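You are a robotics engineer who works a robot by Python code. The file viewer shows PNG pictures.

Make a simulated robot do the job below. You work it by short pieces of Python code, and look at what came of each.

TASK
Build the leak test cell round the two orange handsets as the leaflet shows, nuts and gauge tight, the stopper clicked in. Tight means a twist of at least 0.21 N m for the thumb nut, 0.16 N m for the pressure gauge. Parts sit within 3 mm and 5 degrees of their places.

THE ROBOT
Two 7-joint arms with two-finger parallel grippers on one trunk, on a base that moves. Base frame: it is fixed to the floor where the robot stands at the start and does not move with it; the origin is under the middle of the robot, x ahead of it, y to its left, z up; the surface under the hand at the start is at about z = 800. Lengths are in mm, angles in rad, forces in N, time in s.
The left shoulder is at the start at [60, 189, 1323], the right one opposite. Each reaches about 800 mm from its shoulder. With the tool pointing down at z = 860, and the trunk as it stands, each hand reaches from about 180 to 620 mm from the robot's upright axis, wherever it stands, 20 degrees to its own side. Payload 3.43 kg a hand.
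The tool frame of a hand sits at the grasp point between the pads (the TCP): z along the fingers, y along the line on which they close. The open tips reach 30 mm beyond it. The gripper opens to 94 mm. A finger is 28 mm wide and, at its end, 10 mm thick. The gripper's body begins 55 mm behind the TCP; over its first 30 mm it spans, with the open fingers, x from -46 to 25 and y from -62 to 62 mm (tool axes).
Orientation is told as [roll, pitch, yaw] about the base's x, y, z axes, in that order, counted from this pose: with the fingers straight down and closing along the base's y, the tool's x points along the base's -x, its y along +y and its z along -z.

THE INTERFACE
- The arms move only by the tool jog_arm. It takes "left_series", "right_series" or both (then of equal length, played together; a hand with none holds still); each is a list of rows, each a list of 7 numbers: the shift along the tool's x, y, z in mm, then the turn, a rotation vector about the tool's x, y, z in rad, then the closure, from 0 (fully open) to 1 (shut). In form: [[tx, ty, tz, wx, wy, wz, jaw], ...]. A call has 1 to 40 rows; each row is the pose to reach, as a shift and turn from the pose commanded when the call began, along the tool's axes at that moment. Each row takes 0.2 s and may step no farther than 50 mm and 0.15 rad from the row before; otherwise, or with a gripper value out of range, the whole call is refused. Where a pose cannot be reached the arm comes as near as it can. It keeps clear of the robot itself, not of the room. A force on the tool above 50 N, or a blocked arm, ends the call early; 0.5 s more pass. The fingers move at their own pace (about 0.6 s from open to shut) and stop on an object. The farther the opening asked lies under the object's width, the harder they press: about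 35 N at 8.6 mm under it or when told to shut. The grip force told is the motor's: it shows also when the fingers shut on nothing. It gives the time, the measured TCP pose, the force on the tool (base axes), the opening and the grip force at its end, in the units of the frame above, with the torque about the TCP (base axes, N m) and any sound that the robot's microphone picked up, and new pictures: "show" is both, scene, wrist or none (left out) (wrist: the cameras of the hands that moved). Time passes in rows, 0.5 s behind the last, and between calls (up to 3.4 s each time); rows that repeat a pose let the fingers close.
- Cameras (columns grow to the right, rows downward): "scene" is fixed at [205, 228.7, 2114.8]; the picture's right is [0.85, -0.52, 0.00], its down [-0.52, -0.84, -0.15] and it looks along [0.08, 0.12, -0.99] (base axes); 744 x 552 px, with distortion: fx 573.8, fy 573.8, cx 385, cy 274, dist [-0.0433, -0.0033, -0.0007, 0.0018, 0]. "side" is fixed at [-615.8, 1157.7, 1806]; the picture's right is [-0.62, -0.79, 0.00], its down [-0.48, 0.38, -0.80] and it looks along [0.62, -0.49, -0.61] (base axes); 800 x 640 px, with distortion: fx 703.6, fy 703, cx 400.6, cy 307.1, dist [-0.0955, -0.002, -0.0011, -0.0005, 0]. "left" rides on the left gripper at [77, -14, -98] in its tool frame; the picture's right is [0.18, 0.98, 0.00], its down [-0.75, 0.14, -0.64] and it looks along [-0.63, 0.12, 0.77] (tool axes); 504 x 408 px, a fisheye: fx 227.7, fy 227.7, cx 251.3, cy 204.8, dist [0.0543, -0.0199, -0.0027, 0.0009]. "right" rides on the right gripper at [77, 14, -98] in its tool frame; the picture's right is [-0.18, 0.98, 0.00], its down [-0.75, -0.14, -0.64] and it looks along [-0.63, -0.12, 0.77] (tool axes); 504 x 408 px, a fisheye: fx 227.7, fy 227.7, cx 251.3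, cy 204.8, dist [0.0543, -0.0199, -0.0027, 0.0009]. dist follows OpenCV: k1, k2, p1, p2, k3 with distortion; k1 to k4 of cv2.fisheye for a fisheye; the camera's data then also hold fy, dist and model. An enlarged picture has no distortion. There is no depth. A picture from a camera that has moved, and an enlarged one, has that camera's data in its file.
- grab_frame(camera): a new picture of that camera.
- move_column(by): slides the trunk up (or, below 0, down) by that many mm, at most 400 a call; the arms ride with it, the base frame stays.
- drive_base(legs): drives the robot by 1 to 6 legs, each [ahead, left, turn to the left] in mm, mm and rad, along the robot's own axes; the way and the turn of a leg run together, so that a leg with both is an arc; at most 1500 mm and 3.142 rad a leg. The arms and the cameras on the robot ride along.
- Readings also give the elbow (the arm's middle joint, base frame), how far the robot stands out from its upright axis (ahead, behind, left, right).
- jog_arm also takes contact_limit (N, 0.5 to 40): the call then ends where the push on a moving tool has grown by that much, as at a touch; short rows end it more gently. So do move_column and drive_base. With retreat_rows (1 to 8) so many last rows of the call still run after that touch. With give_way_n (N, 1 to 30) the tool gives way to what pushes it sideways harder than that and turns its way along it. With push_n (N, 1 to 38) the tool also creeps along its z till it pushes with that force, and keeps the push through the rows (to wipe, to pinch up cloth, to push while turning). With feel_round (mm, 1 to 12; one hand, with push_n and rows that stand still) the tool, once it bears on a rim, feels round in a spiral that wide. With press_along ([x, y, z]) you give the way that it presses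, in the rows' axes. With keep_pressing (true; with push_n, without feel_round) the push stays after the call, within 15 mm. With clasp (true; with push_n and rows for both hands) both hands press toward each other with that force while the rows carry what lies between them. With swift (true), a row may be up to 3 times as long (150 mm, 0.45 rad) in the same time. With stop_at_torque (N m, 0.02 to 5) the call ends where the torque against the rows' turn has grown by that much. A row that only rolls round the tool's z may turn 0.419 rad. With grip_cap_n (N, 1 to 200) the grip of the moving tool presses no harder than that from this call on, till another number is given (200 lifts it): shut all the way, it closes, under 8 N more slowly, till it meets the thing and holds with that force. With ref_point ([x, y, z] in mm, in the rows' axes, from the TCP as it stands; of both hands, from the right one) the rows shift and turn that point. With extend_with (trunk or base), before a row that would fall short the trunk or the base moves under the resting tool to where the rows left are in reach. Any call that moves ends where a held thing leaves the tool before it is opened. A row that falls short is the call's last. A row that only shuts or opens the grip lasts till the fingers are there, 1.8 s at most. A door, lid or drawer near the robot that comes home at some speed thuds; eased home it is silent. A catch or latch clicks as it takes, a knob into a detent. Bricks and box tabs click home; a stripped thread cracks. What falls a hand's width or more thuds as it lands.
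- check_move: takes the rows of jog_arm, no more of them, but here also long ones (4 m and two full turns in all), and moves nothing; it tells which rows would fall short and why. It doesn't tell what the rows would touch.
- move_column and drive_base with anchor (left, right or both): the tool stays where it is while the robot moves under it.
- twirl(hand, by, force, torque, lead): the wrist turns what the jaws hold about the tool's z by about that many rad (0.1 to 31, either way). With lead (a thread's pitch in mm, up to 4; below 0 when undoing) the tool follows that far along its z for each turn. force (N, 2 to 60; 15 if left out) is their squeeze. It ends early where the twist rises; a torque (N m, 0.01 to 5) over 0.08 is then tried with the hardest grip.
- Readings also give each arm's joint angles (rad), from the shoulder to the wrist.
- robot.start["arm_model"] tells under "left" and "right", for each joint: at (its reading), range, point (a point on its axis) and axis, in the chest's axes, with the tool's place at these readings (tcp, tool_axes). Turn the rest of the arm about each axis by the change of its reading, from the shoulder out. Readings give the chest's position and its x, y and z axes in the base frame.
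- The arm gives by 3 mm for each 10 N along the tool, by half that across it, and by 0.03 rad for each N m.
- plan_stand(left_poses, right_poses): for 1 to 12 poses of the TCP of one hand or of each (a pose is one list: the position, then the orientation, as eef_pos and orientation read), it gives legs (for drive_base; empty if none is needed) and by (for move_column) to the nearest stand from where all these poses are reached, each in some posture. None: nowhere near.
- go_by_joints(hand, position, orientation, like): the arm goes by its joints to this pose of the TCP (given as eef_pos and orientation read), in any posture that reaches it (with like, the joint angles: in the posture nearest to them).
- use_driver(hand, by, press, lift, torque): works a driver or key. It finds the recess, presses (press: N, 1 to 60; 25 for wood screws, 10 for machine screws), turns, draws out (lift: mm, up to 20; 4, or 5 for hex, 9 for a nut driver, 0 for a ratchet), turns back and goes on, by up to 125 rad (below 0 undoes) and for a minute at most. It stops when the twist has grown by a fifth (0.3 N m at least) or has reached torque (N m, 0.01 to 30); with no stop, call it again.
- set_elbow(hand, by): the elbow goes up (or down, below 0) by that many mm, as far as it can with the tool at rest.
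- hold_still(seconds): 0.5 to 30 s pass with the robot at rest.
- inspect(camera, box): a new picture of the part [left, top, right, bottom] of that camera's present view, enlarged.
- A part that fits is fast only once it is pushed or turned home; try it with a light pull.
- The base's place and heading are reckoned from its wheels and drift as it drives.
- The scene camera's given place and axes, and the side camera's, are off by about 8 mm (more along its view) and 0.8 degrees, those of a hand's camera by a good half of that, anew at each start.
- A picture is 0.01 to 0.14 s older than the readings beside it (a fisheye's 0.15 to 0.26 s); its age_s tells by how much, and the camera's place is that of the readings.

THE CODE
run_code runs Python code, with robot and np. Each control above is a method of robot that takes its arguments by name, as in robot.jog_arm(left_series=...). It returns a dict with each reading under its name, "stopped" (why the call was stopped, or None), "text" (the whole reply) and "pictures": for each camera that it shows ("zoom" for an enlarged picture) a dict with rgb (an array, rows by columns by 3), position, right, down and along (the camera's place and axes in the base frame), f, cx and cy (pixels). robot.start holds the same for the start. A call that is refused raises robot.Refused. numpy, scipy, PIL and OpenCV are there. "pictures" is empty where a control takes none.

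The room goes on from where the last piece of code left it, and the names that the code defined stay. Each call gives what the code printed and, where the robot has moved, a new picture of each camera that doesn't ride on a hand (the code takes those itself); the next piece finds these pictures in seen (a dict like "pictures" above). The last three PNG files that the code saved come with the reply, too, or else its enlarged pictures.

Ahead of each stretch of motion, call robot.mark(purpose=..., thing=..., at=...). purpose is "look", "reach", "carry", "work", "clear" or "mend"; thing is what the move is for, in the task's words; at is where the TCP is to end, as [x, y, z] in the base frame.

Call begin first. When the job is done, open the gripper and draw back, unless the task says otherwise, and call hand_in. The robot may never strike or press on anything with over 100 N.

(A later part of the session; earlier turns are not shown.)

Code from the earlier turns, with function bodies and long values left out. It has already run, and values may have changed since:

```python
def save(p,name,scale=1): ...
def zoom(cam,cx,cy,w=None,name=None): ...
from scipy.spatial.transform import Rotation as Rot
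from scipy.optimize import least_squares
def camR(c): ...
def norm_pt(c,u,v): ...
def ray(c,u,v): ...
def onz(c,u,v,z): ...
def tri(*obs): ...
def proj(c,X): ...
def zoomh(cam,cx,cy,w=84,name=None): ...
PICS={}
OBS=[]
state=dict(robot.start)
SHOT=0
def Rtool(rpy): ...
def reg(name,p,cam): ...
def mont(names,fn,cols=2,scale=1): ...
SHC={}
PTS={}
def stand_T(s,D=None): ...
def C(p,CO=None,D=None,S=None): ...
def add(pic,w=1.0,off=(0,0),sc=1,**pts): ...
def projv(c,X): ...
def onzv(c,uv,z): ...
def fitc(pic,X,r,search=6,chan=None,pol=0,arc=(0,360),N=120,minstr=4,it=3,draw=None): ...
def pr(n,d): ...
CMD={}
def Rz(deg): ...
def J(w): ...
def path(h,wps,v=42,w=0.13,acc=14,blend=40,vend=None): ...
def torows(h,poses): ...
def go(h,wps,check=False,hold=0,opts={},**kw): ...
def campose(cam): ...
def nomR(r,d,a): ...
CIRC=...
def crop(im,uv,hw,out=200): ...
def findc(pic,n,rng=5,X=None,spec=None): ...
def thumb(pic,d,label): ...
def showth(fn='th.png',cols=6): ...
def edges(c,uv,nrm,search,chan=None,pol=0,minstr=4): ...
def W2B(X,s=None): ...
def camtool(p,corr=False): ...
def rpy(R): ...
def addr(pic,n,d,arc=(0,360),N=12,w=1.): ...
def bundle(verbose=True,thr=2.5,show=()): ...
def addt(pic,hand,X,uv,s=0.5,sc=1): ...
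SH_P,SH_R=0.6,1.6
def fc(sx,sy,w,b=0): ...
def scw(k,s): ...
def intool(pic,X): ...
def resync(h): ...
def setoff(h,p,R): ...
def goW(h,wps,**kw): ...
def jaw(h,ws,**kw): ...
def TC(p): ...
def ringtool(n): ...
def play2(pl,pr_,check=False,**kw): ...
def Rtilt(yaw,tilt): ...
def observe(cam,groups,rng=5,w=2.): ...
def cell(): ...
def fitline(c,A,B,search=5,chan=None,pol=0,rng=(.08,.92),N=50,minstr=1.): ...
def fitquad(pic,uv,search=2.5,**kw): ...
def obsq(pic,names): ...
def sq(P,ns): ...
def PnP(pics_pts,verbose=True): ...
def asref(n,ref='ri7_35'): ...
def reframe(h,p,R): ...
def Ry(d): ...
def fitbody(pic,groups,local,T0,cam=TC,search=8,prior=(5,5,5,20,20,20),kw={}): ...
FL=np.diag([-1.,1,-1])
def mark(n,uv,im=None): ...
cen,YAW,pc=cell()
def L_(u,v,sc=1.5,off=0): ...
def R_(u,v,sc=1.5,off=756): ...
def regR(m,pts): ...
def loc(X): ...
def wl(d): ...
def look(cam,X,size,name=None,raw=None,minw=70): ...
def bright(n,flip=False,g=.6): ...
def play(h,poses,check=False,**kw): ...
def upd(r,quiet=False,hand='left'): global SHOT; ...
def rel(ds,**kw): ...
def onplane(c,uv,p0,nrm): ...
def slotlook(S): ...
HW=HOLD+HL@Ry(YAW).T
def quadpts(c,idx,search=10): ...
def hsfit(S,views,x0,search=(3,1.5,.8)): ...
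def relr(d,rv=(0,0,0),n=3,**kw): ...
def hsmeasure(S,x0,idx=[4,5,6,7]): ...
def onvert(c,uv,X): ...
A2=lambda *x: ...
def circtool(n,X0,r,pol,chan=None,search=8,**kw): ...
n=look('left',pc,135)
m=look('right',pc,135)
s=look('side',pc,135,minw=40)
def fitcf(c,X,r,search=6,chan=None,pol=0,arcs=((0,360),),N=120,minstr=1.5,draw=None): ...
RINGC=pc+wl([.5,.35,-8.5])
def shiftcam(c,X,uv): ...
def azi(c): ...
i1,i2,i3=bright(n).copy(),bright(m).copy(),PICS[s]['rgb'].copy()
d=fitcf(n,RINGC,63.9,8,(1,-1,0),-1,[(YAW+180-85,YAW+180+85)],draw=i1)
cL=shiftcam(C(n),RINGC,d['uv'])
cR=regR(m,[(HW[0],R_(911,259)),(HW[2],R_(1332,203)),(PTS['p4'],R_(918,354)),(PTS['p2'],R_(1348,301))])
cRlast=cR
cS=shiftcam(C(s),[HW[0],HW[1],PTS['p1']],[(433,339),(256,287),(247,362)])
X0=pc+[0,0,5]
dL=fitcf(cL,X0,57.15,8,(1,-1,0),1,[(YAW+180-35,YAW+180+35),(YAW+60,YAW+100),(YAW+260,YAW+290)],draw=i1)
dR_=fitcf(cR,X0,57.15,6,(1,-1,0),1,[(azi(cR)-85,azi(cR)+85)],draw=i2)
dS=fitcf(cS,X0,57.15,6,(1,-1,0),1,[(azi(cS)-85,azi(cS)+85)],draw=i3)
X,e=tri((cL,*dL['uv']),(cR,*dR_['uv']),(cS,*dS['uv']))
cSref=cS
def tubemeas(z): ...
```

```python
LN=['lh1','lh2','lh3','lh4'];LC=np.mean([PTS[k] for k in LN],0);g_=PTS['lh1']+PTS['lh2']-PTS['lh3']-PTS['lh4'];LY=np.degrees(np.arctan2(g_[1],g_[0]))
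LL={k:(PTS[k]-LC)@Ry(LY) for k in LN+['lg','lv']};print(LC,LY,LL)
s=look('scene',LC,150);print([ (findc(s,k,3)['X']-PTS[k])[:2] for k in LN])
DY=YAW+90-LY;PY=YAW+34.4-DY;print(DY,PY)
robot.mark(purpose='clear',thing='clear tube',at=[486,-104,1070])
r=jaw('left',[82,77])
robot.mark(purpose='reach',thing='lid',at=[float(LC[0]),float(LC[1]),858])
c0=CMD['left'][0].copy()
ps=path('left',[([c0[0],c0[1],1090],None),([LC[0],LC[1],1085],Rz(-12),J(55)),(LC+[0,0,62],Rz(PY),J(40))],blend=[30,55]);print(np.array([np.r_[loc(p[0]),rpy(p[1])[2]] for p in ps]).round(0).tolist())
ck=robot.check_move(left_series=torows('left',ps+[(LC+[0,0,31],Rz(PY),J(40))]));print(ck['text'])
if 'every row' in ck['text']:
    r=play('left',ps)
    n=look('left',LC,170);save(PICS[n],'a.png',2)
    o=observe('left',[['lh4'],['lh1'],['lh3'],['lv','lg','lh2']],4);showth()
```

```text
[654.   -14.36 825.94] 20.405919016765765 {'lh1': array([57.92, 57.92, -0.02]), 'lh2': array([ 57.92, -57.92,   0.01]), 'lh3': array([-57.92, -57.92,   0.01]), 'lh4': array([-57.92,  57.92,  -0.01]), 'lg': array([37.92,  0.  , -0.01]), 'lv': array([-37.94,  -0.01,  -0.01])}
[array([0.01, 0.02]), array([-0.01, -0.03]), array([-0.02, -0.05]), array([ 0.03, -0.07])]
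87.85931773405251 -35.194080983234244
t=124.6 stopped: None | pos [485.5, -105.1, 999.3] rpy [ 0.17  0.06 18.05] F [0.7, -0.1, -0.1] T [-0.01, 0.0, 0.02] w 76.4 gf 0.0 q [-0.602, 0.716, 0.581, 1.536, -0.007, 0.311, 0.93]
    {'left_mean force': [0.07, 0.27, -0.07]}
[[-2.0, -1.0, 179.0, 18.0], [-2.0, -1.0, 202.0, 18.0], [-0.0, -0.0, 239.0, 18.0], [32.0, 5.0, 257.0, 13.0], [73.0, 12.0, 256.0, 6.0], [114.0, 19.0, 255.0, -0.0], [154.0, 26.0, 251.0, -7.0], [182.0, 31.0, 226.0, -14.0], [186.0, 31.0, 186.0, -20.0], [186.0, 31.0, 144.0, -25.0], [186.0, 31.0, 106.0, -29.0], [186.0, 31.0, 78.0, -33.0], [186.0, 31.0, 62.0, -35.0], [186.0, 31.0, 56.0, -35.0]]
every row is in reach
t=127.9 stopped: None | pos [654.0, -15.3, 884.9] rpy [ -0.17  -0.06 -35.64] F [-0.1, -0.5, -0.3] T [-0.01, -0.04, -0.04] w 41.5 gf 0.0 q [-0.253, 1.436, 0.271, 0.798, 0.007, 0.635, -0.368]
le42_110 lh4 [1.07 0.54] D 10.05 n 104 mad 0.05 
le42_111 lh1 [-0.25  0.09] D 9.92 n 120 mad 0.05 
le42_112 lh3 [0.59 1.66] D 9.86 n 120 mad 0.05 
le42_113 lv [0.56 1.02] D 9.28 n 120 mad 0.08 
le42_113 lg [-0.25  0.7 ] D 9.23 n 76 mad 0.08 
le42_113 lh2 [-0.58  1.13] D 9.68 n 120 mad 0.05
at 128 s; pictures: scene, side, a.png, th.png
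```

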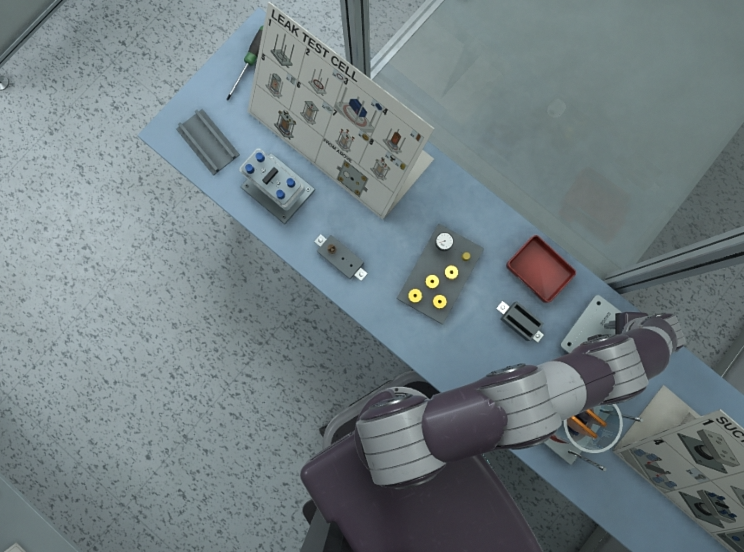

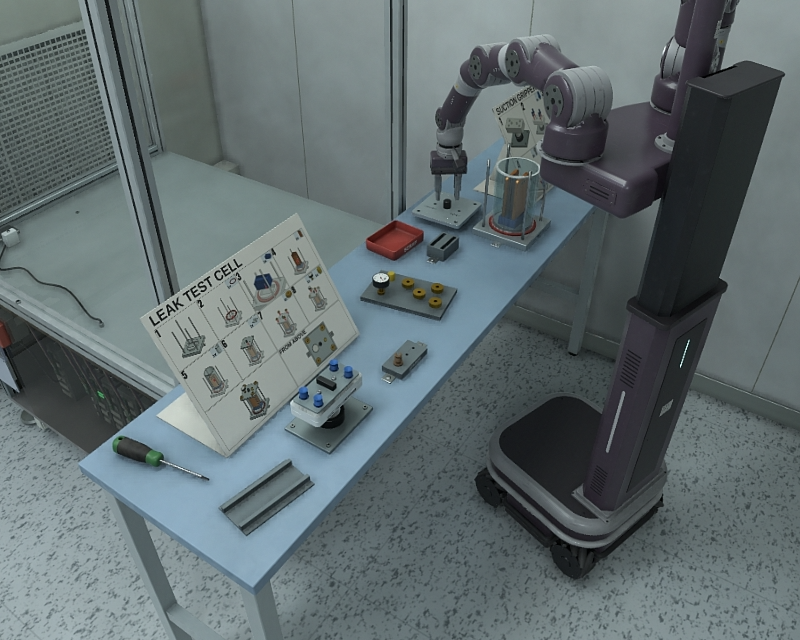

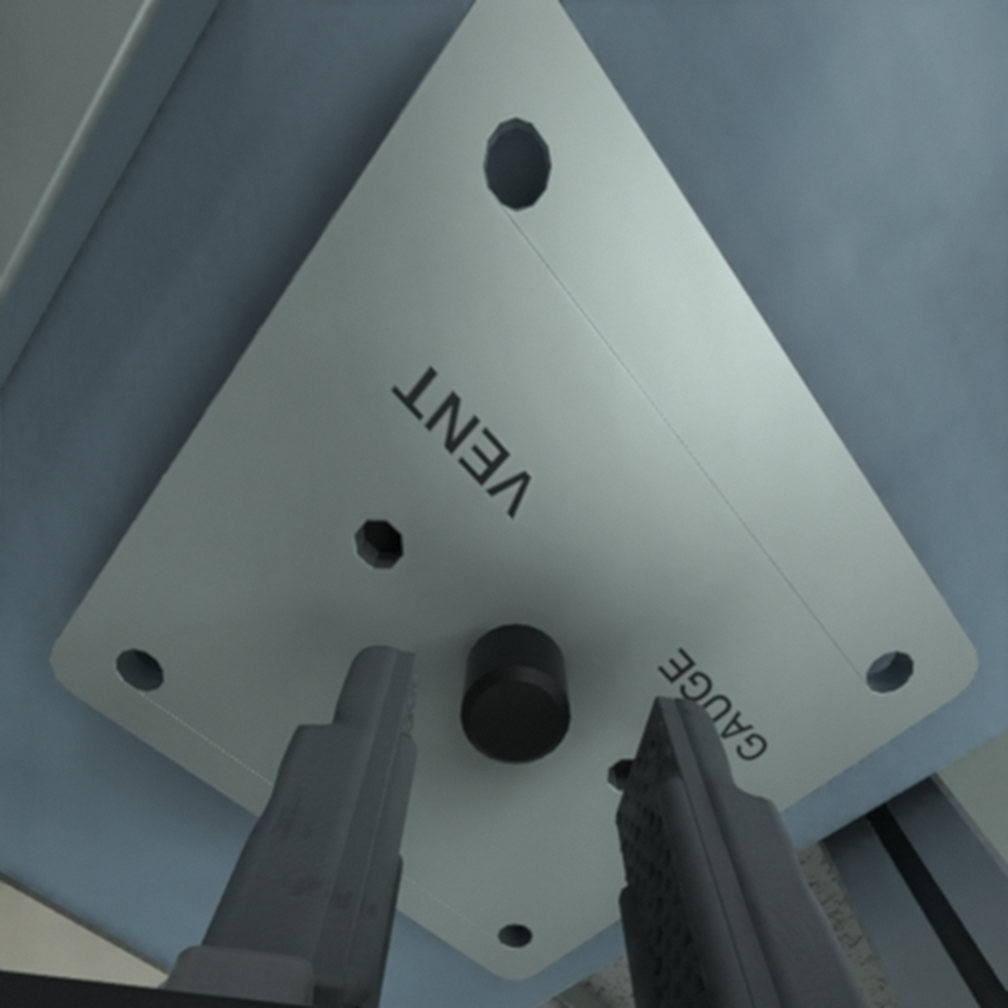

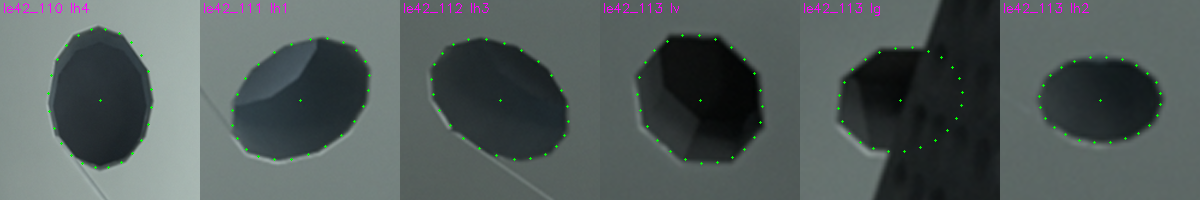

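```python
OBS[:]=[o for o in OBS if not(o[0]=='le42_113' and o[1]=='lg')]
pc_old=pc.copy();bundle(False);cen,YAW,pc=cell();print(pc-pc_old,YAW)
HW+=pc-pc_old;RINGC+=pc-pc_old
LC=np.mean([PTS[k] for k in LN],0);LL={k:(PTS[k]-LC)@Ry(LY) for k in LN+['lg','lv']}
setoff('left',*camtool(n,True));print(intool(n,LC))
print('knob top',onvert(C(n),L_(515,720,2),LC),'knob r',np.linalg.norm(onz(C(n),*L_(516,623,2),LC[2])-LC))
r=goW('left',[(LC+[0,0,31.8],None)],v=15,acc=9,opts=dict(contact_limit=4))
def lidtool(T0,yaw0,keys=('lh4','lh1','lh3','lh2','lv'),rng=3):
    p0=np.array(T0,float);R0_=FL@Ry(yaw0);ob=[];pt,Rt=camtool(PICS.get('left_raw%d'%SHOT) or campose('left'),True)
    for k in keys:
        X=p0+R0_@LL[k];pic=look('left',pt+Rt@X,22);PICS['_t']=None
        d=findc(pic,k,rng,X=pt+Rt@X);thumb(pic,d,k);ob.append((TC(pic),LL[k],d['uv'],pic))
    f=lambda x:np.concatenate([projv(c,p0+x[:3]+Rot.from_rotvec(x[3:]*1e-3).as_matrix()@R0_@l)[0]-uv for c,l,uv,_ in ob])
    s=least_squares(f,np.zeros(6),loss='soft_l1');print('lid in tool',p0+s.x[:3],'rot mrad',s.x[3:],'res',s.fun)
    return p0+s.x[:3],Rot.from_rotvec(s.x[3:]*1e-3).as_matrix()@R0_,[o[3] for o in ob]
lp,lR,_=lidtool([0,0,31.8],LY-PY)
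if not r['stopped'] and np.linalg.norm(lp-[0,0,31.8])<2:
    r=jaw('left',[30,23,0])
    lp,lR,_=lidtool(lp,LY-PY)
showth()
```

```text
rms px 0.46 dia {'ring': np.float64(127.92), 'ring|in': np.float64(103.44), 'tube': np.float64(114.38)}
  out ('d1', 'Ct') [ 0.57 -2.45]
left [-2.1   0.46  6.98  8.56  8.72 -0.47] +- [0.09 0.25 0.48 0.95 0.68 0.53] stand [ 0.75  1.24  0.03  0.1  -0.09  6.83]
[-0.14 -0.02 -0.22] 18.254999786902225
true [654.26 -12.65 885.84] [ -0.19  -0.07 -35.24] off [ 0.26  1.71 -2.1 ] [-3.44  0.9  -0.74]
[-0.82 -1.37 60.2 ]
knob top [-0.08 -0.17 21.19] knob r 11.028327309183245
t=129.4 stopped: None | pos [653.6, -18.5, 857.8] rpy [ -0.17  -0.06 -35.64] F [0.1, 0.3, 0.3] T [0.02, -0.02, 0.01] w 41.5 gf 0.1 q [-0.258, 1.564, 0.223, 0.698, 0.007, 0.656, -0.361]
lid in tool [-0.08  0.79 32.93] rot mrad [-3.24 -0.03 -0.25] res [-0.15 -0.13 -0.18  0.28 -0.01  0.18  0.11 -0.04  0.22 -0.19]
t=130.5 stopped: None | pos [653.2, -18.6, 856.9] rpy [ -0.06   0.06 -35.64] F [0.2, 0.8, 0.4] T [0.01, -0.03, -0.03] w 20.9 gf 34.5 q [-0.258, 1.566, 0.222, 0.696, 0.003, 0.66, -0.36]
    {'left_mean force': [-0.02, 0.55, 0.29]}
lid in tool [ 0.06 -0.08 31.61] rot mrad [-1.91 -1.77 -1.08] res [ 0.02  0.11 -0.05  0.27 -0.08  0.28  0.23 -0.1  -0.09 -0.48]
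at 131 s; pictures: scene, side, th.png
```

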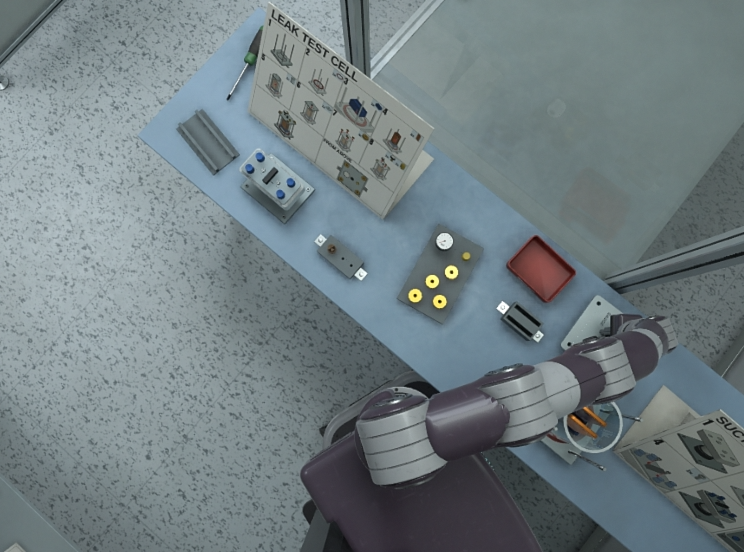

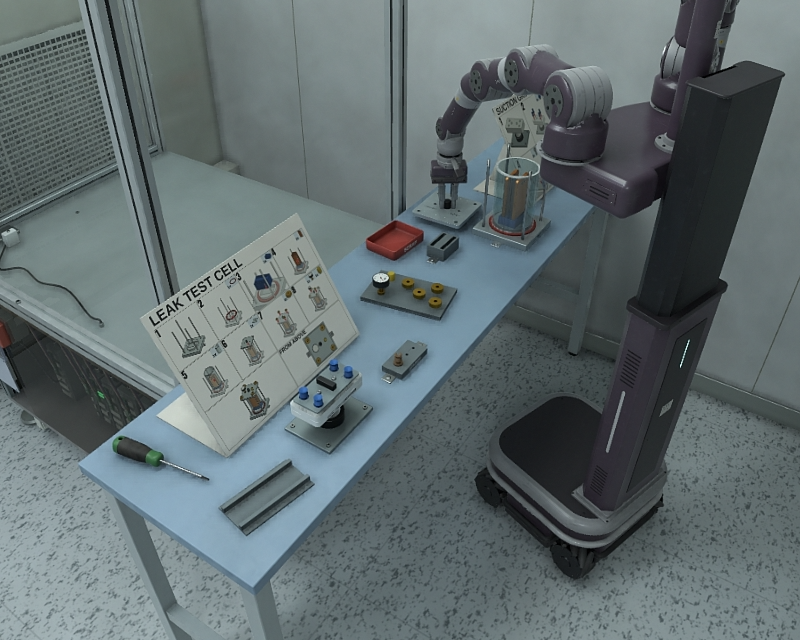

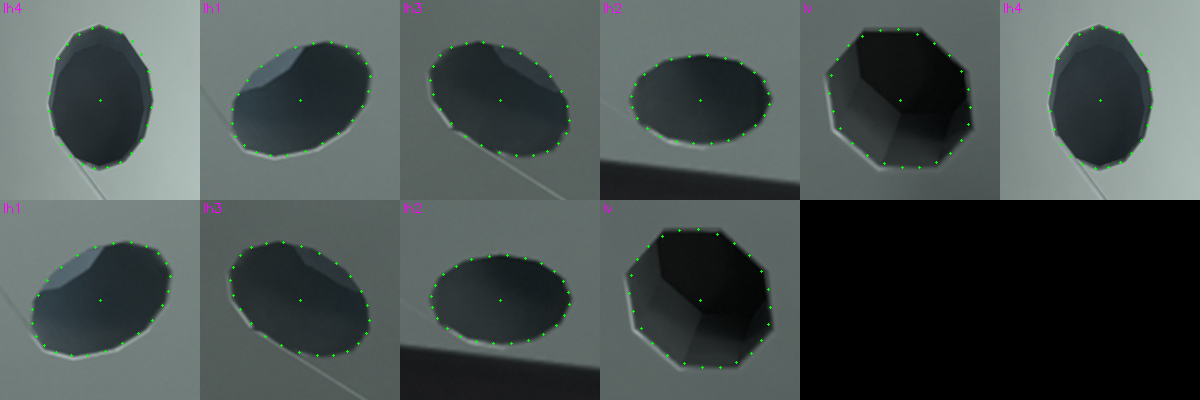

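```python
RN=['At','Bt','Ct','Dt']
rref=[look('right',[PTS[k] for k in g],14,minw=24) for g in(('Bt','Dt'),('At','Ct'))];sref=look('side',[PTS[k] for k in RN],30,minw=40)
robot.mark(purpose='carry',thing='lid',at=[486,-104,1031])
c0,Rc,_=CMD['left'];T=pc+wl([0,0,0]);rot=lambda d:Ry(d)@Rc
ps=path('left',[(c0+[0,0,50],None),([c0[0],c0[1],1102],rot(48)),([T[0],T[1],1102],rot(DY)),([T[0],T[1],1068],rot(DY))],blend=[25,45,28],acc=8,v=30,w=.125);print(np.array([np.r_[loc(p[0]),rpy(p[1])[2]] for p in ps]).round(0).tolist())
r=play('left',ps)
lp,lR,lpics=lidtool(lp,LY-PY,rng=4);showth()
pL=campose('left');m=look('right',[PTS[k] for k in RN],45);s=look('side',[PTS[k] for k in RN],50,minw=40);mont([bright(m,True),s,pL['rgb'],lpics[0]],'a.png',2);print(m,s,lpics)
```

```text
[[186.0, 30.0, 33.0, -35.0], [186.0, 30.0, 46.0, -35.0], [186.0, 30.0, 67.0, -35.0], [186.0, 30.0, 95.0, -31.0], [186.0, 30.0, 123.0, -24.0], [186.0, 30.0, 150.0, -17.0], [186.0, 30.0, 177.0, -10.0], [186.0, 30.0, 204.0, -4.0], [186.0, 30.0, 232.0, 3.0], [180.0, 29.0, 254.0, 10.0], [163.0, 26.0, 267.0, 17.0], [137.0, 22.0, 270.0, 23.0], [108.0, 17.0, 270.0, 29.0], [80.0, 13.0, 270.0, 35.0], [52.0, 8.0, 270.0, 42.0], [25.0, 4.0, 270.0, 47.0], [6.0, 1.0, 262.0, 51.0], [0.0, 0.0, 249.0, 53.0], [0.0, 0.0, 239.0, 53.0], [0.0, 0.0, 236.0, 53.0]]
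t=134.9 stopped: None | pos [485.1, -103.5, 1065.6] rpy [ 0.    0.   52.08] F [-0.3, 0.6, -6.3] T [0.02, -0.02, 0.03] w 20.9 gf 34.8 q [-0.597, 0.522, 0.569, 1.621, 0.002, 0.428, 1.511]
lid in tool [ 0.   -0.09 31.64] rot mrad [-3.66 -1.88 -1.01] res [-0.49 -0.18  0.08 -0.1  -0.11 -0.12 -0.46  0.02  1.15  0.35]
ri45_132 si45_133 ['le45_127', 'le45_128', 'le45_129', 'le45_130', 'le45_131']
at 135 s; pictures: scene, side, th.png, a.png
```

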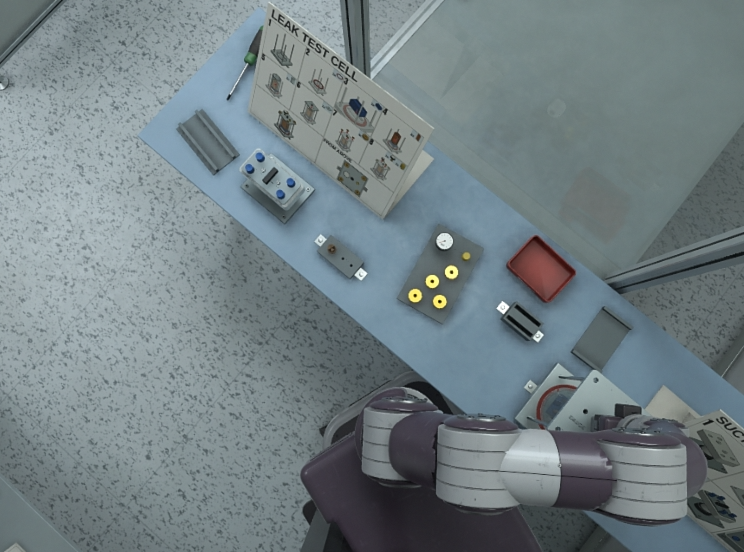

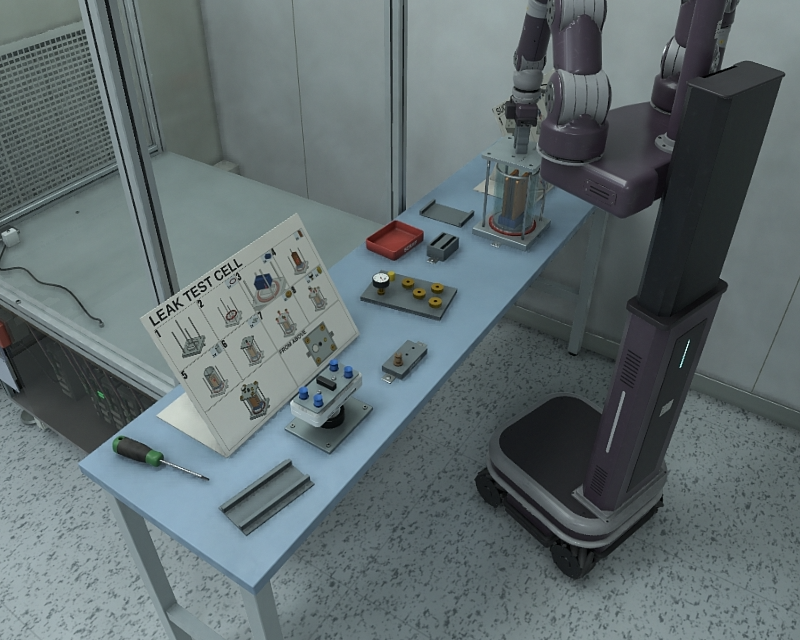

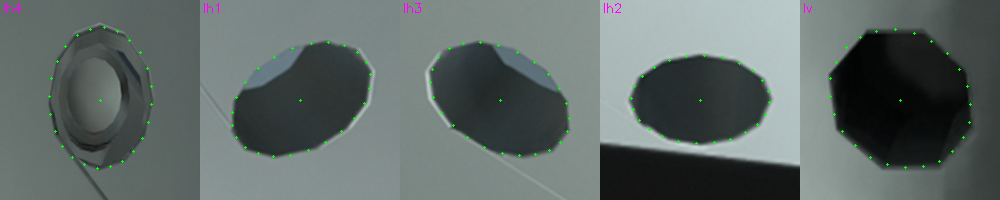

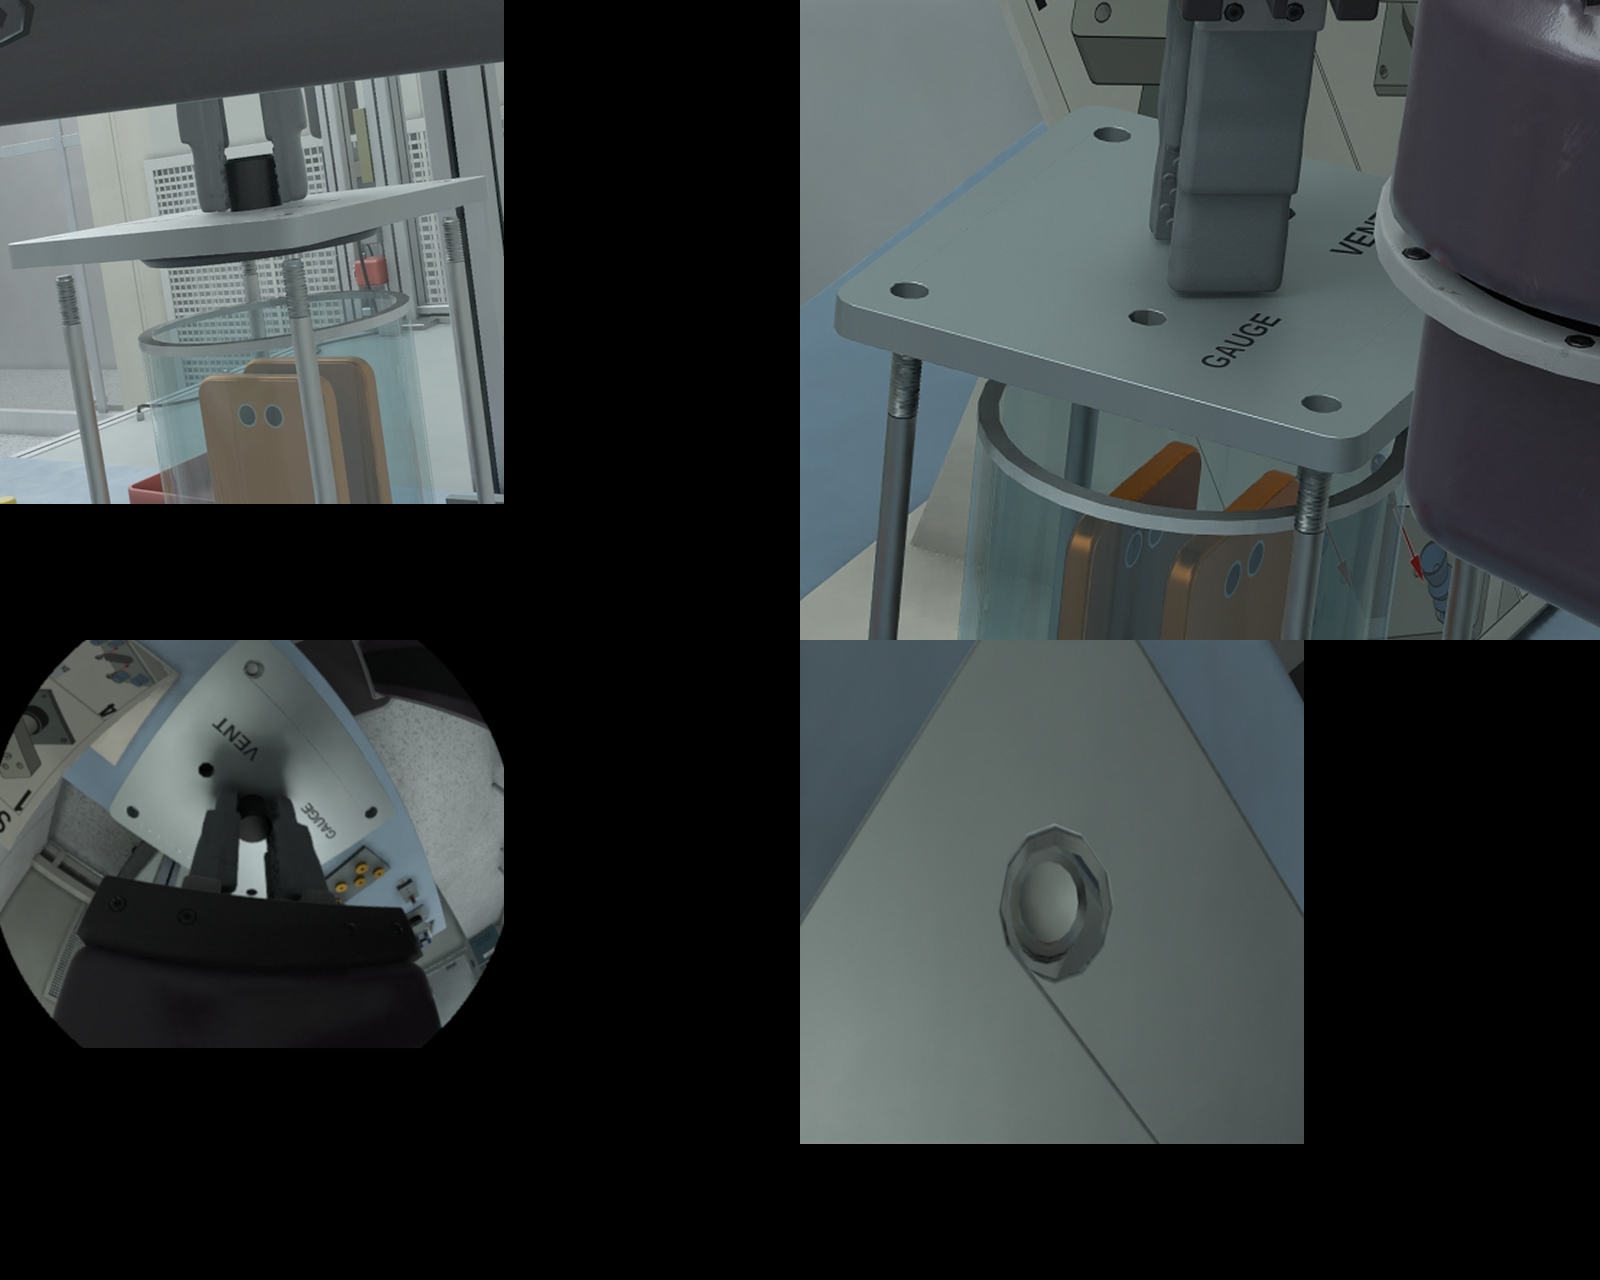

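```python
for k in RN: CIRC[k]=(3.0,0,None)
uvs=[]
for k in('At','Bt','Ct'):
    d=fitcf(sref,PTS[k],3.0,3,None,-1,minstr=.5);thumb(sref,d,k);uvs.append(d['uv']);print(k,d['uv']-projv(C(sref),PTS[k])[0])
SSH=np.mean(np.array(uvs)-projv(C(sref),[PTS[k] for k in('At','Bt','Ct')]),0)/PICS[sref]['f']
def CS(p):
    c=C(p);c['cx']+=SSH[0]*c['f'];c['cy']+=SSH[1]*c['f'];return c
HR={'lh2':'At','lh3':'Bt','lh1':'Ct','lh4':'Dt'}
def lidmeas(lp,lR,pic):
    pt,Rt=camtool(pic,True);ob=[]
    X=pt+Rt@(lp+lR@LL['lh4']);d=findc(pic,'Dt',1.5,X=np.r_[X[:2],PTS['Dt'][2]],spec=(3.0,-1,None));thumb(pic,d,'D');pr('rod',d);ob.append((pic,PTS['Dt'],d['uv'],2))
    q=look('left',[PTS[k] for k in('n1','n2','n3','n4')],24,minw=36)
    for k in('n1','n2','n3','n4'):
        d=findc(q,k,6);thumb(q,d,k);ob.append((q,PTS[k],d['uv'],.7))
    PnP(ob);pt,Rt=camtool(pic,True);print('left only',[loc(pt+Rt@(lp+lR@(LL[k]-[0,0,10])))-loc(PTS[v]) for k,v in HR.items()])
    s=look('side',[PTS[k] for k in RN],50,minw=40);cS=CS(s);so=[]
    for k in('lh2','lh3','lh1','lg'):
        d=findc(s,k,3,X=pt+Rt@(lp+lR@LL[k]));thumb(s,d,k);so.append((k,d['uv']))
    q0=PICS[pic];key=('left',q0['shot']);a_,b_=camtool(q0);pri=.5*np.r_[q0['tp']-a_,Rot.from_matrix(q0['tR']@b_.T).as_rotvec()*1e3]
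    def f(x):
        SHC[key]=x;pt,Rt=camtool(pic,True)
        return np.concatenate([(projv(C(p),X)[0]-uv)*w for p,X,uv,w in ob]+[(projv(cS,pt+Rt@(lp+lR@LL[k]))[0]-uv) for k,uv in so]+[(x-pri)/np.array([1.]*3+[SH_R]*3)])
    r=least_squares(f,SHC[key],loss='soft_l1');f(r.x);print(r.fun);pt,Rt=camtool(pic,True)
    E={v:loc(pt+Rt@(lp+lR@(LL[k]-[0,0,10])))-loc(PTS[v]) for k,v in HR.items()};print(E)
    e=Rot.from_matrix(Ry(YAW).T@Rt@lR@Ry(-90)).as_rotvec()*1e3;print('mean',np.mean(list(E.values()),0),'rot mrad',e);showth();return np.mean(list(E.values()),0),e
lidmeas(lp,lR,lpics[0])
```

```text
At [ 1.73 -2.05]
Bt [ 1.42 -2.17]
Ct [ 1.1  -2.07]
rod [ 448.62 -174.87 1018.56] D=6.19 n=63 mad=0.05
pnp [ 1.11 -1.05  1.06  0.75  0.72  0.42] res [-0.08 -0.01  0.09 -0.2  -0.02 -0.08  0.17  0.23 -0.07  0.24]
left only [array([0.75, 0.02, 5.67]), array([0.51, 0.18, 5.18]), array([0.89, 0.22, 5.64]), array([0.7 , 0.43, 5.12])]
[-0.02 -0.49  0.06  0.06  0.06  0.04  0.38  0.53  0.16  0.27  1.4  -0.91  0.48  1.44  1.1  -0.6   1.41 -0.41  1.11 -0.64 -1.14  2.25  0.49  0.09]
{'At': array([ 0.69, -0.08,  4.21]), 'Bt': array([0.42, 0.09, 3.37]), 'Ct': array([0.82, 0.15, 4.13]), 'Dt': array([0.61, 0.36, 3.27])}
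mean [0.63 0.13 3.75] rot mrad [ 7.56 -0.38 -2.04]
at 135 s; pictures: th.png
```

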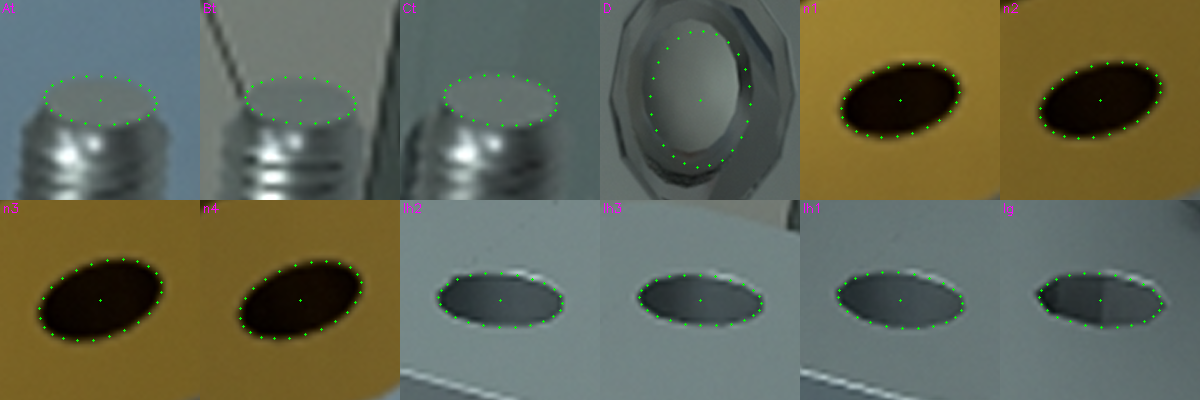

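```python
print(loc(onz(C(lpics[0]),249,262,PTS['Dt'][2]))-loc(PTS['Dt']))
z0=state['left_eef_pos'][2]
r=rel([(-.3,-.25,-.8),(-.55,-.45,-2)]+[(-.55,-.45,-z) for z in(3.3,4.7,6.2,8.5,12,16,20,23,25.5,28,30.5,32.5,34,35.2,36.2,37,37.7,38.3)],contact_limit=7)
print(state['left_eef_pos'][2]-z0)
m=look('right',[PTS[k] for k in RN],45);s=look('side',[PTS[k] for k in RN],50,minw=40);n=look('left',PTS['Dt'],22);mont([bright(m,True),s,n],'a.png',2)
```

```text
[-0.05 -0.81  0.  ]
t=139.5 stopped: stopped in row 20 (left hand): the force on the tool changed by as much as was asked; the commanded pose now lies on the row's line, as far along as the tool got | pos [485.8, -105.4, 1030.9] rpy [ 0.    0.   52.08] F [0.0, 0.5, -6.5] T [0.0, 0.0, 0.01] w 20.9 gf 35.1 q [-0.599, 0.613, 0.595, 1.569, 0.003, 0.363, 1.511]
-34.69999999999982
at 140 s; pictures: scene, side, a.png
```

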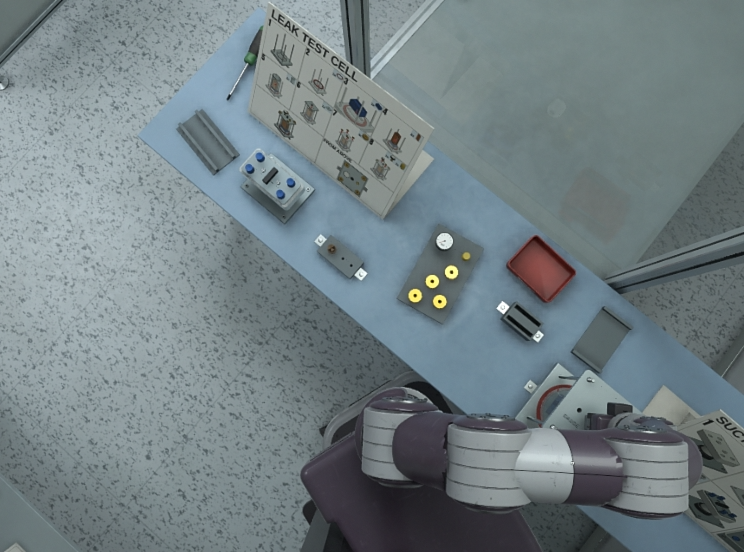

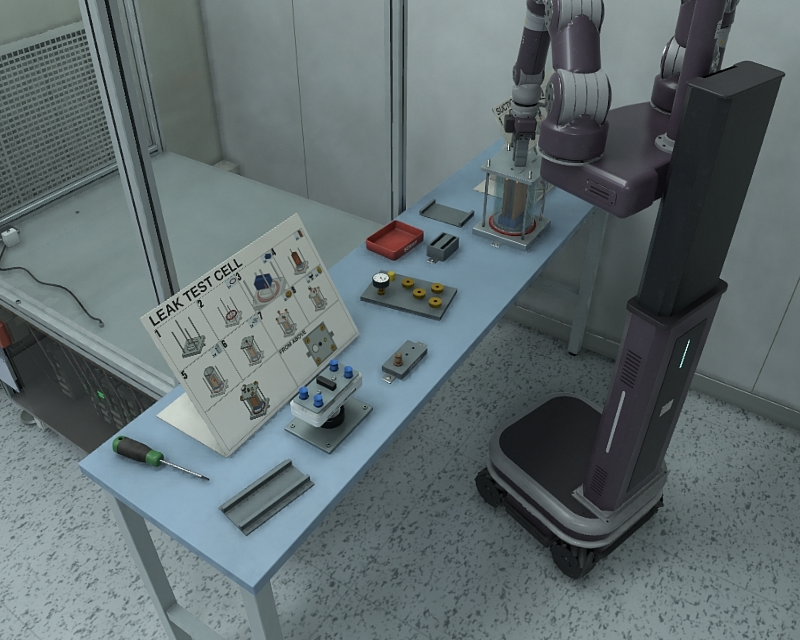

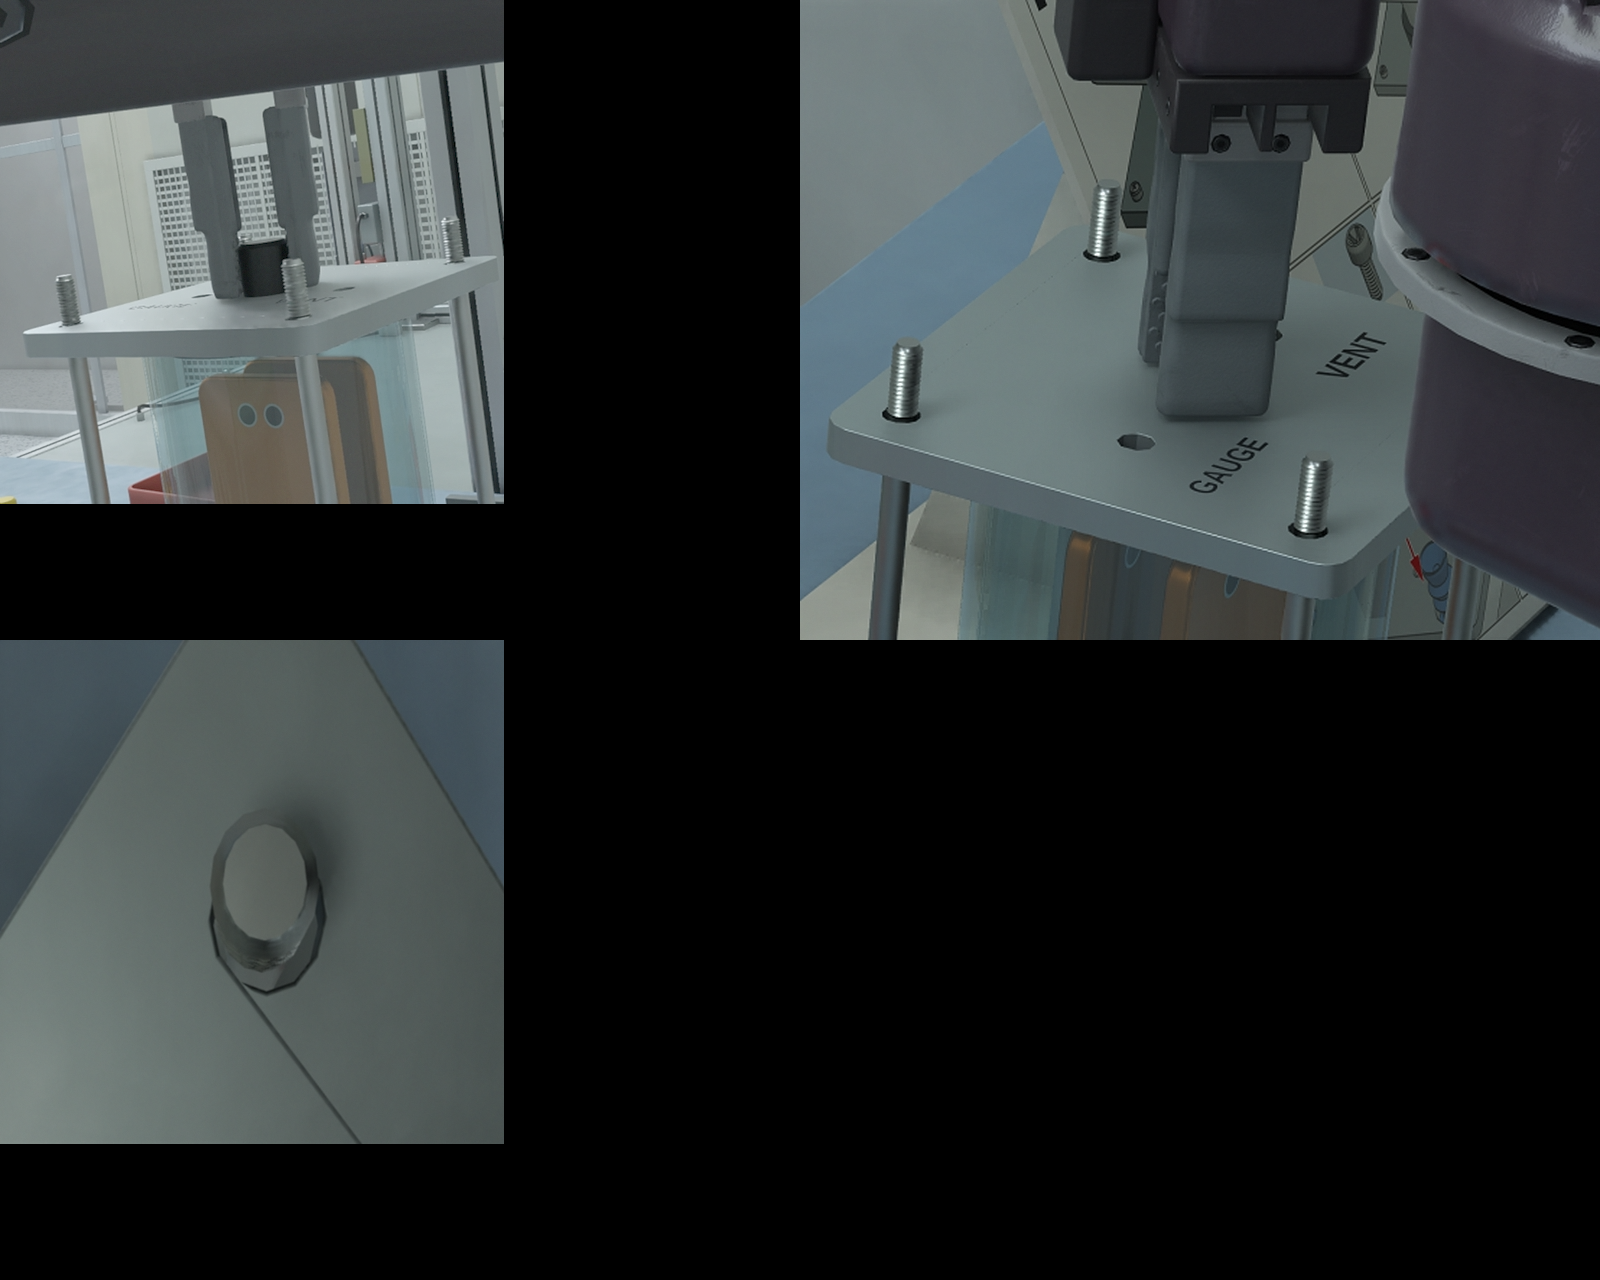

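```python
NN=['n1','n2','n3','n4']
def nutphase(pic,X):
    c=C(pic) if isinstance(pic,str) else pic;a=np.linspace(0,2*np.pi,360,endpoint=False);u=np.c_[np.cos(a),np.sin(a),0*a];uv=projv(c,X+14.7*u);nn=projv(c,X+15.7*u)-uv;pm=np.linalg.norm(nn,axis=1);nn/=pm[:,None]
    e,ok=edges(c,uv,nn,1.0*pm.mean(),None,-1,2);W=onzv(c,e[ok],X[2])-X;rr=np.hypot(W[:,0],W[:,1]);aa=np.arctan2(W[:,1],W[:,0])
    A=np.c_[aa*0+1,np.cos(aa),np.sin(aa),np.cos(12*aa),np.sin(12*aa)];k=least_squares(lambda k:A@k-rr,[14.7,0,0,0,0],loss='cauchy',f_scale=.15).x
    return (np.degrees(np.arctan2(k[4],k[3]))/12+15)%30,k
s=look('scene',[PTS[k] for k in NN+['g','st']],40,minw=40);NPH={}
for k in NN:
    d=findc(s,k,3);NPH[k],kk=nutphase(s,d['X']);print(k,PTS[k],d['X']-PTS[k],NPH[k],kk)
print('knurl bottom',onvert(C('d9'),(572,384),PTS['n1']+14.7*np.r_[(C('d9')['position']-PTS['n1'])[:2]/np.linalg.norm((C('d9')['position']-PTS['n1'])[:2]),0]),PTS['t1'])
m=look('right',[PTS[k] for k in NN+['g','st']],30,minw=24);mont([bright(m,True),s],'a.png',2,1.3)
```

```text
n1 [442.63 295.12 826.75] [0.02 0.02 0.  ] 26.73213028439458 [14.72  0.01  0.01 -0.16  0.13]
n2 [394.46 300.4  826.75] [0.04 0.02 0.  ] 13.649014093600034 [14.71 -0.01 -0.01  0.19 -0.05]
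n3 [384.26 253.21 826.77] [ 0.03 -0.01 -0.  ] 8.667655005195702 [14.71 -0.01  0.01  0.05 -0.19]
n4 [344.56 293.64 826.75] [ 0.06 -0.02  0.  ] 1.6228365993348906 [14.7  -0.01 -0.02 -0.19 -0.07]
knurl bottom [ -0.04  -0.06 -10.38] [307.5  311.22 810.28]
at 140 s; pictures: a.png
```

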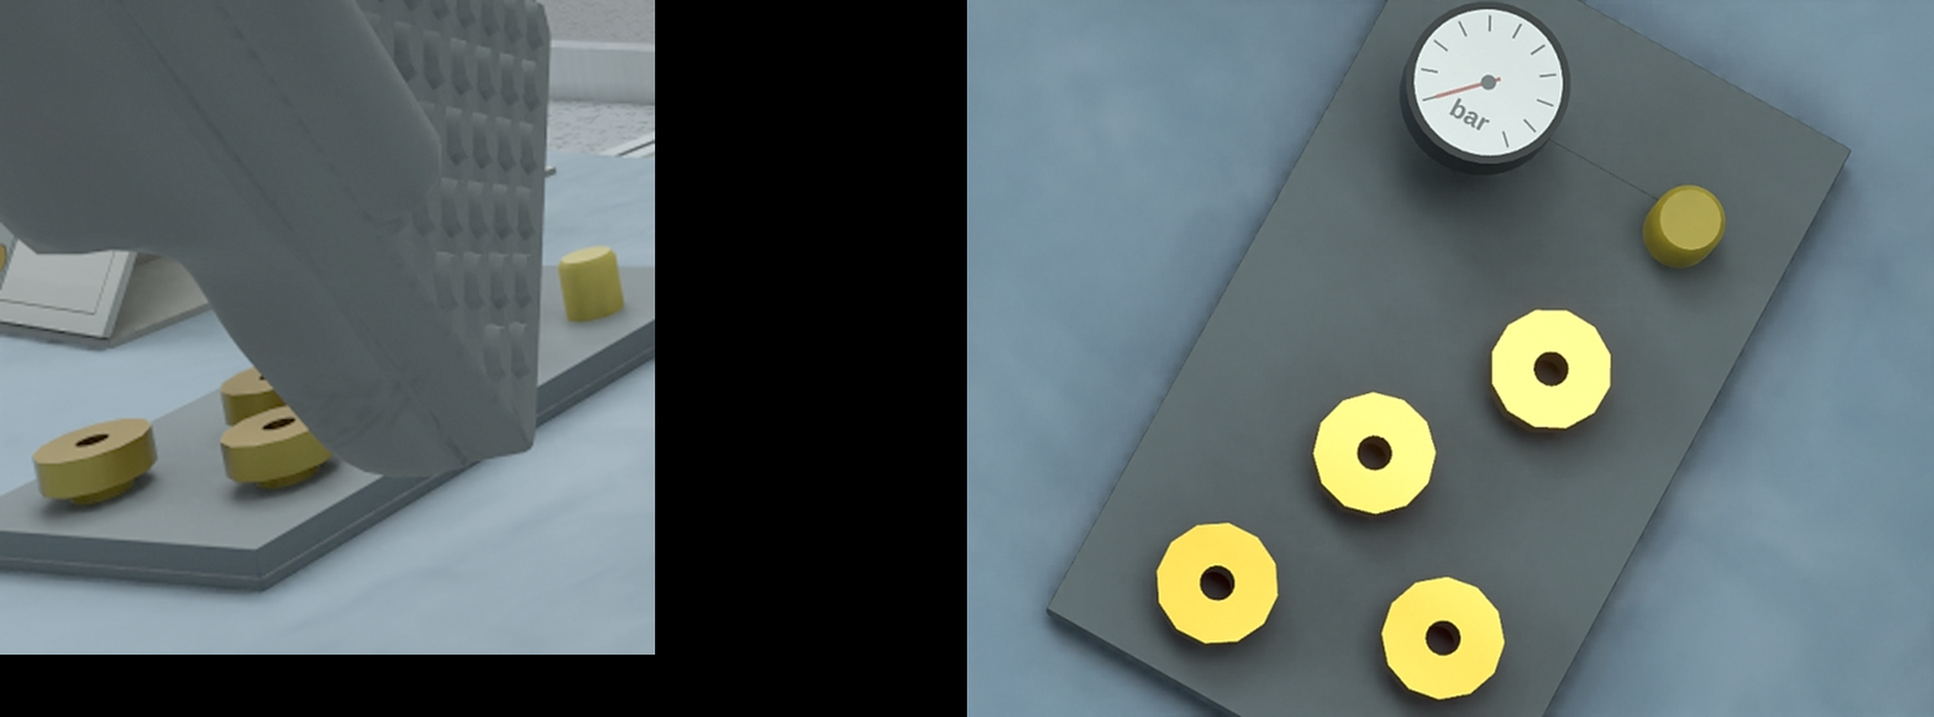

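```python
def clearance(k,yaw,left_,w=38):
    out=[]
    for o,r_ in [(q,15) for q in left_ if q!=k]+[('g',25),('st',9)]:
        if o==k: continue
        x,y,_=np.abs((PTS[o]-PTS[k])@Ry(yaw));out.append(np.hypot(max(x-14,0),max(y-w/2-10,w/2-y,0))-r_)
    return round(min(out),1)
for k,l in[('n3',NN),('n4',['n1','n2']),('n2',['n1']),('n1',[])]: print(k,[(round(NPH[k]+d),clearance(k,NPH[k]+d,l)) for d in(-30,0,30,60)])
def tonut(k,yaw,w=38,top=1082):
    c0=CMD['left'][0].copy();X=PTS[k];y0=rpy(CMD['left'][1])[2];dy=(yaw-y0+180)%360-180
    return path('left',[([c0[0],c0[1],top],None,J(w)),([X[0],X[1]-10,top-25],Rz(y0+.75*dy)),(X+[0,0,38],Rz(yaw))],blend=[22,120])
robot.mark(purpose='clear',thing='lid',at=[486,-104,1070])
r=jaw('left',[24,38])
k='n3';ny=NPH[k]+60
robot.mark(purpose='reach',thing='first thumb nut',at=[float(v) for v in PTS[k]+[0,0,19]])
ps=tonut(k,ny);print(np.array([np.r_[loc(p[0]),rpy(p[1])[2]] for p in ps]).round(0).tolist())
ck=robot.check_move(left_series=torows('left',ps+[(PTS[k]+[0,0,19],Rz(ny),J(38))]));print(ck['text'])
if 'every row' in ck['text']:
    r=play('left',ps)
    o=observe('left',[['n3'],['n2'],['n4'],['n1'],['g']],4);showth()
    n=look('left',PTS[k],100);m=look('right',[PTS[q] for q in RN],45);mont([n,bright(m,True)],'a.png',2,1.5)
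```

```text
n3 [(-21, np.float64(3.7)), (9, np.float64(1.4)), (39, np.float64(8.5)), (69, np.float64(9.5))]
n4 [(-28, np.float64(11.7)), (2, np.float64(23.6)), (32, np.float64(17.0)), (62, np.float64(4.5))]
n2 [(-16, np.float64(20.3)), (14, np.float64(16.7)), (44, np.float64(4.0)), (74, np.float64(3.7))]
n1 [(-3, np.float64(12.5)), (27, np.float64(13.9)), (57, np.float64(15.1)), (87, np.float64(9.9))]
t=140.3 stopped: None | pos [485.3, -105.4, 1031.2] rpy [ 0.    0.11 52.54] F [0.2, -0.3, 0.6] T [-0.01, 0.0, -0.01] w 38.0 gf 0.0 q [-0.599, 0.613, 0.595, 1.569, 0.003, 0.363, 1.52]
    {'left_mean force': [0.17, 0.04, -1.14]}
[[-1.0, -0.0, 211.0, 53.0], [-1.0, -0.0, 234.0, 53.0], [0.0, 28.0, 248.0, 54.0], [2.0, 68.0, 246.0, 55.0], [3.0, 108.0, 243.0, 56.0], [4.0, 148.0, 240.0, 58.0], [6.0, 188.0, 237.0, 59.0], [7.0, 228.0, 235.0, 60.0], [8.0, 268.0, 230.0, 62.0], [10.0, 305.0, 217.0, 63.0], [11.0, 337.0, 192.0, 65.0], [12.0, 357.0, 158.0, 66.0], [13.0, 365.0, 119.0, 67.0], [13.0, 368.0, 81.0, 68.0], [14.0, 369.0, 55.0, 68.0], [14.0, 370.0, 38.0, 69.0], [14.0, 370.0, 33.0, 69.0]]
every row is in reach
t=144.7 stopped: None | pos [385.8, 251.9, 861.1] rpy [-0.17  0.17 68.07] F [-0.1, 0.1, -0.4] T [0.01, 0.04, -0.04] w 38.0 gf 0.0 q [0.581, 0.92, 0.951, 1.445, -0.026, -0.175, 0.639]
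le48_141 n3 [-0.14  0.12] D 8.59 n 120 mad 0.01 
le48_142 n2 [-0.19  0.28] D 8.56 n 120 mad 0.01 
le48_143 n4 [-4018.65  -341.11] D 8072.00 n 0 mad nan SKIP
le48_144 n1 [ 949.28 -496.28] D 2157.34 n 4 mad 0.01 SKIP
le48_145 g [ 0.56 -7.39] D 35.27 n 12 mad 0.13 SKIP
at 145 s; pictures: scene, side, th.png, a.png
```

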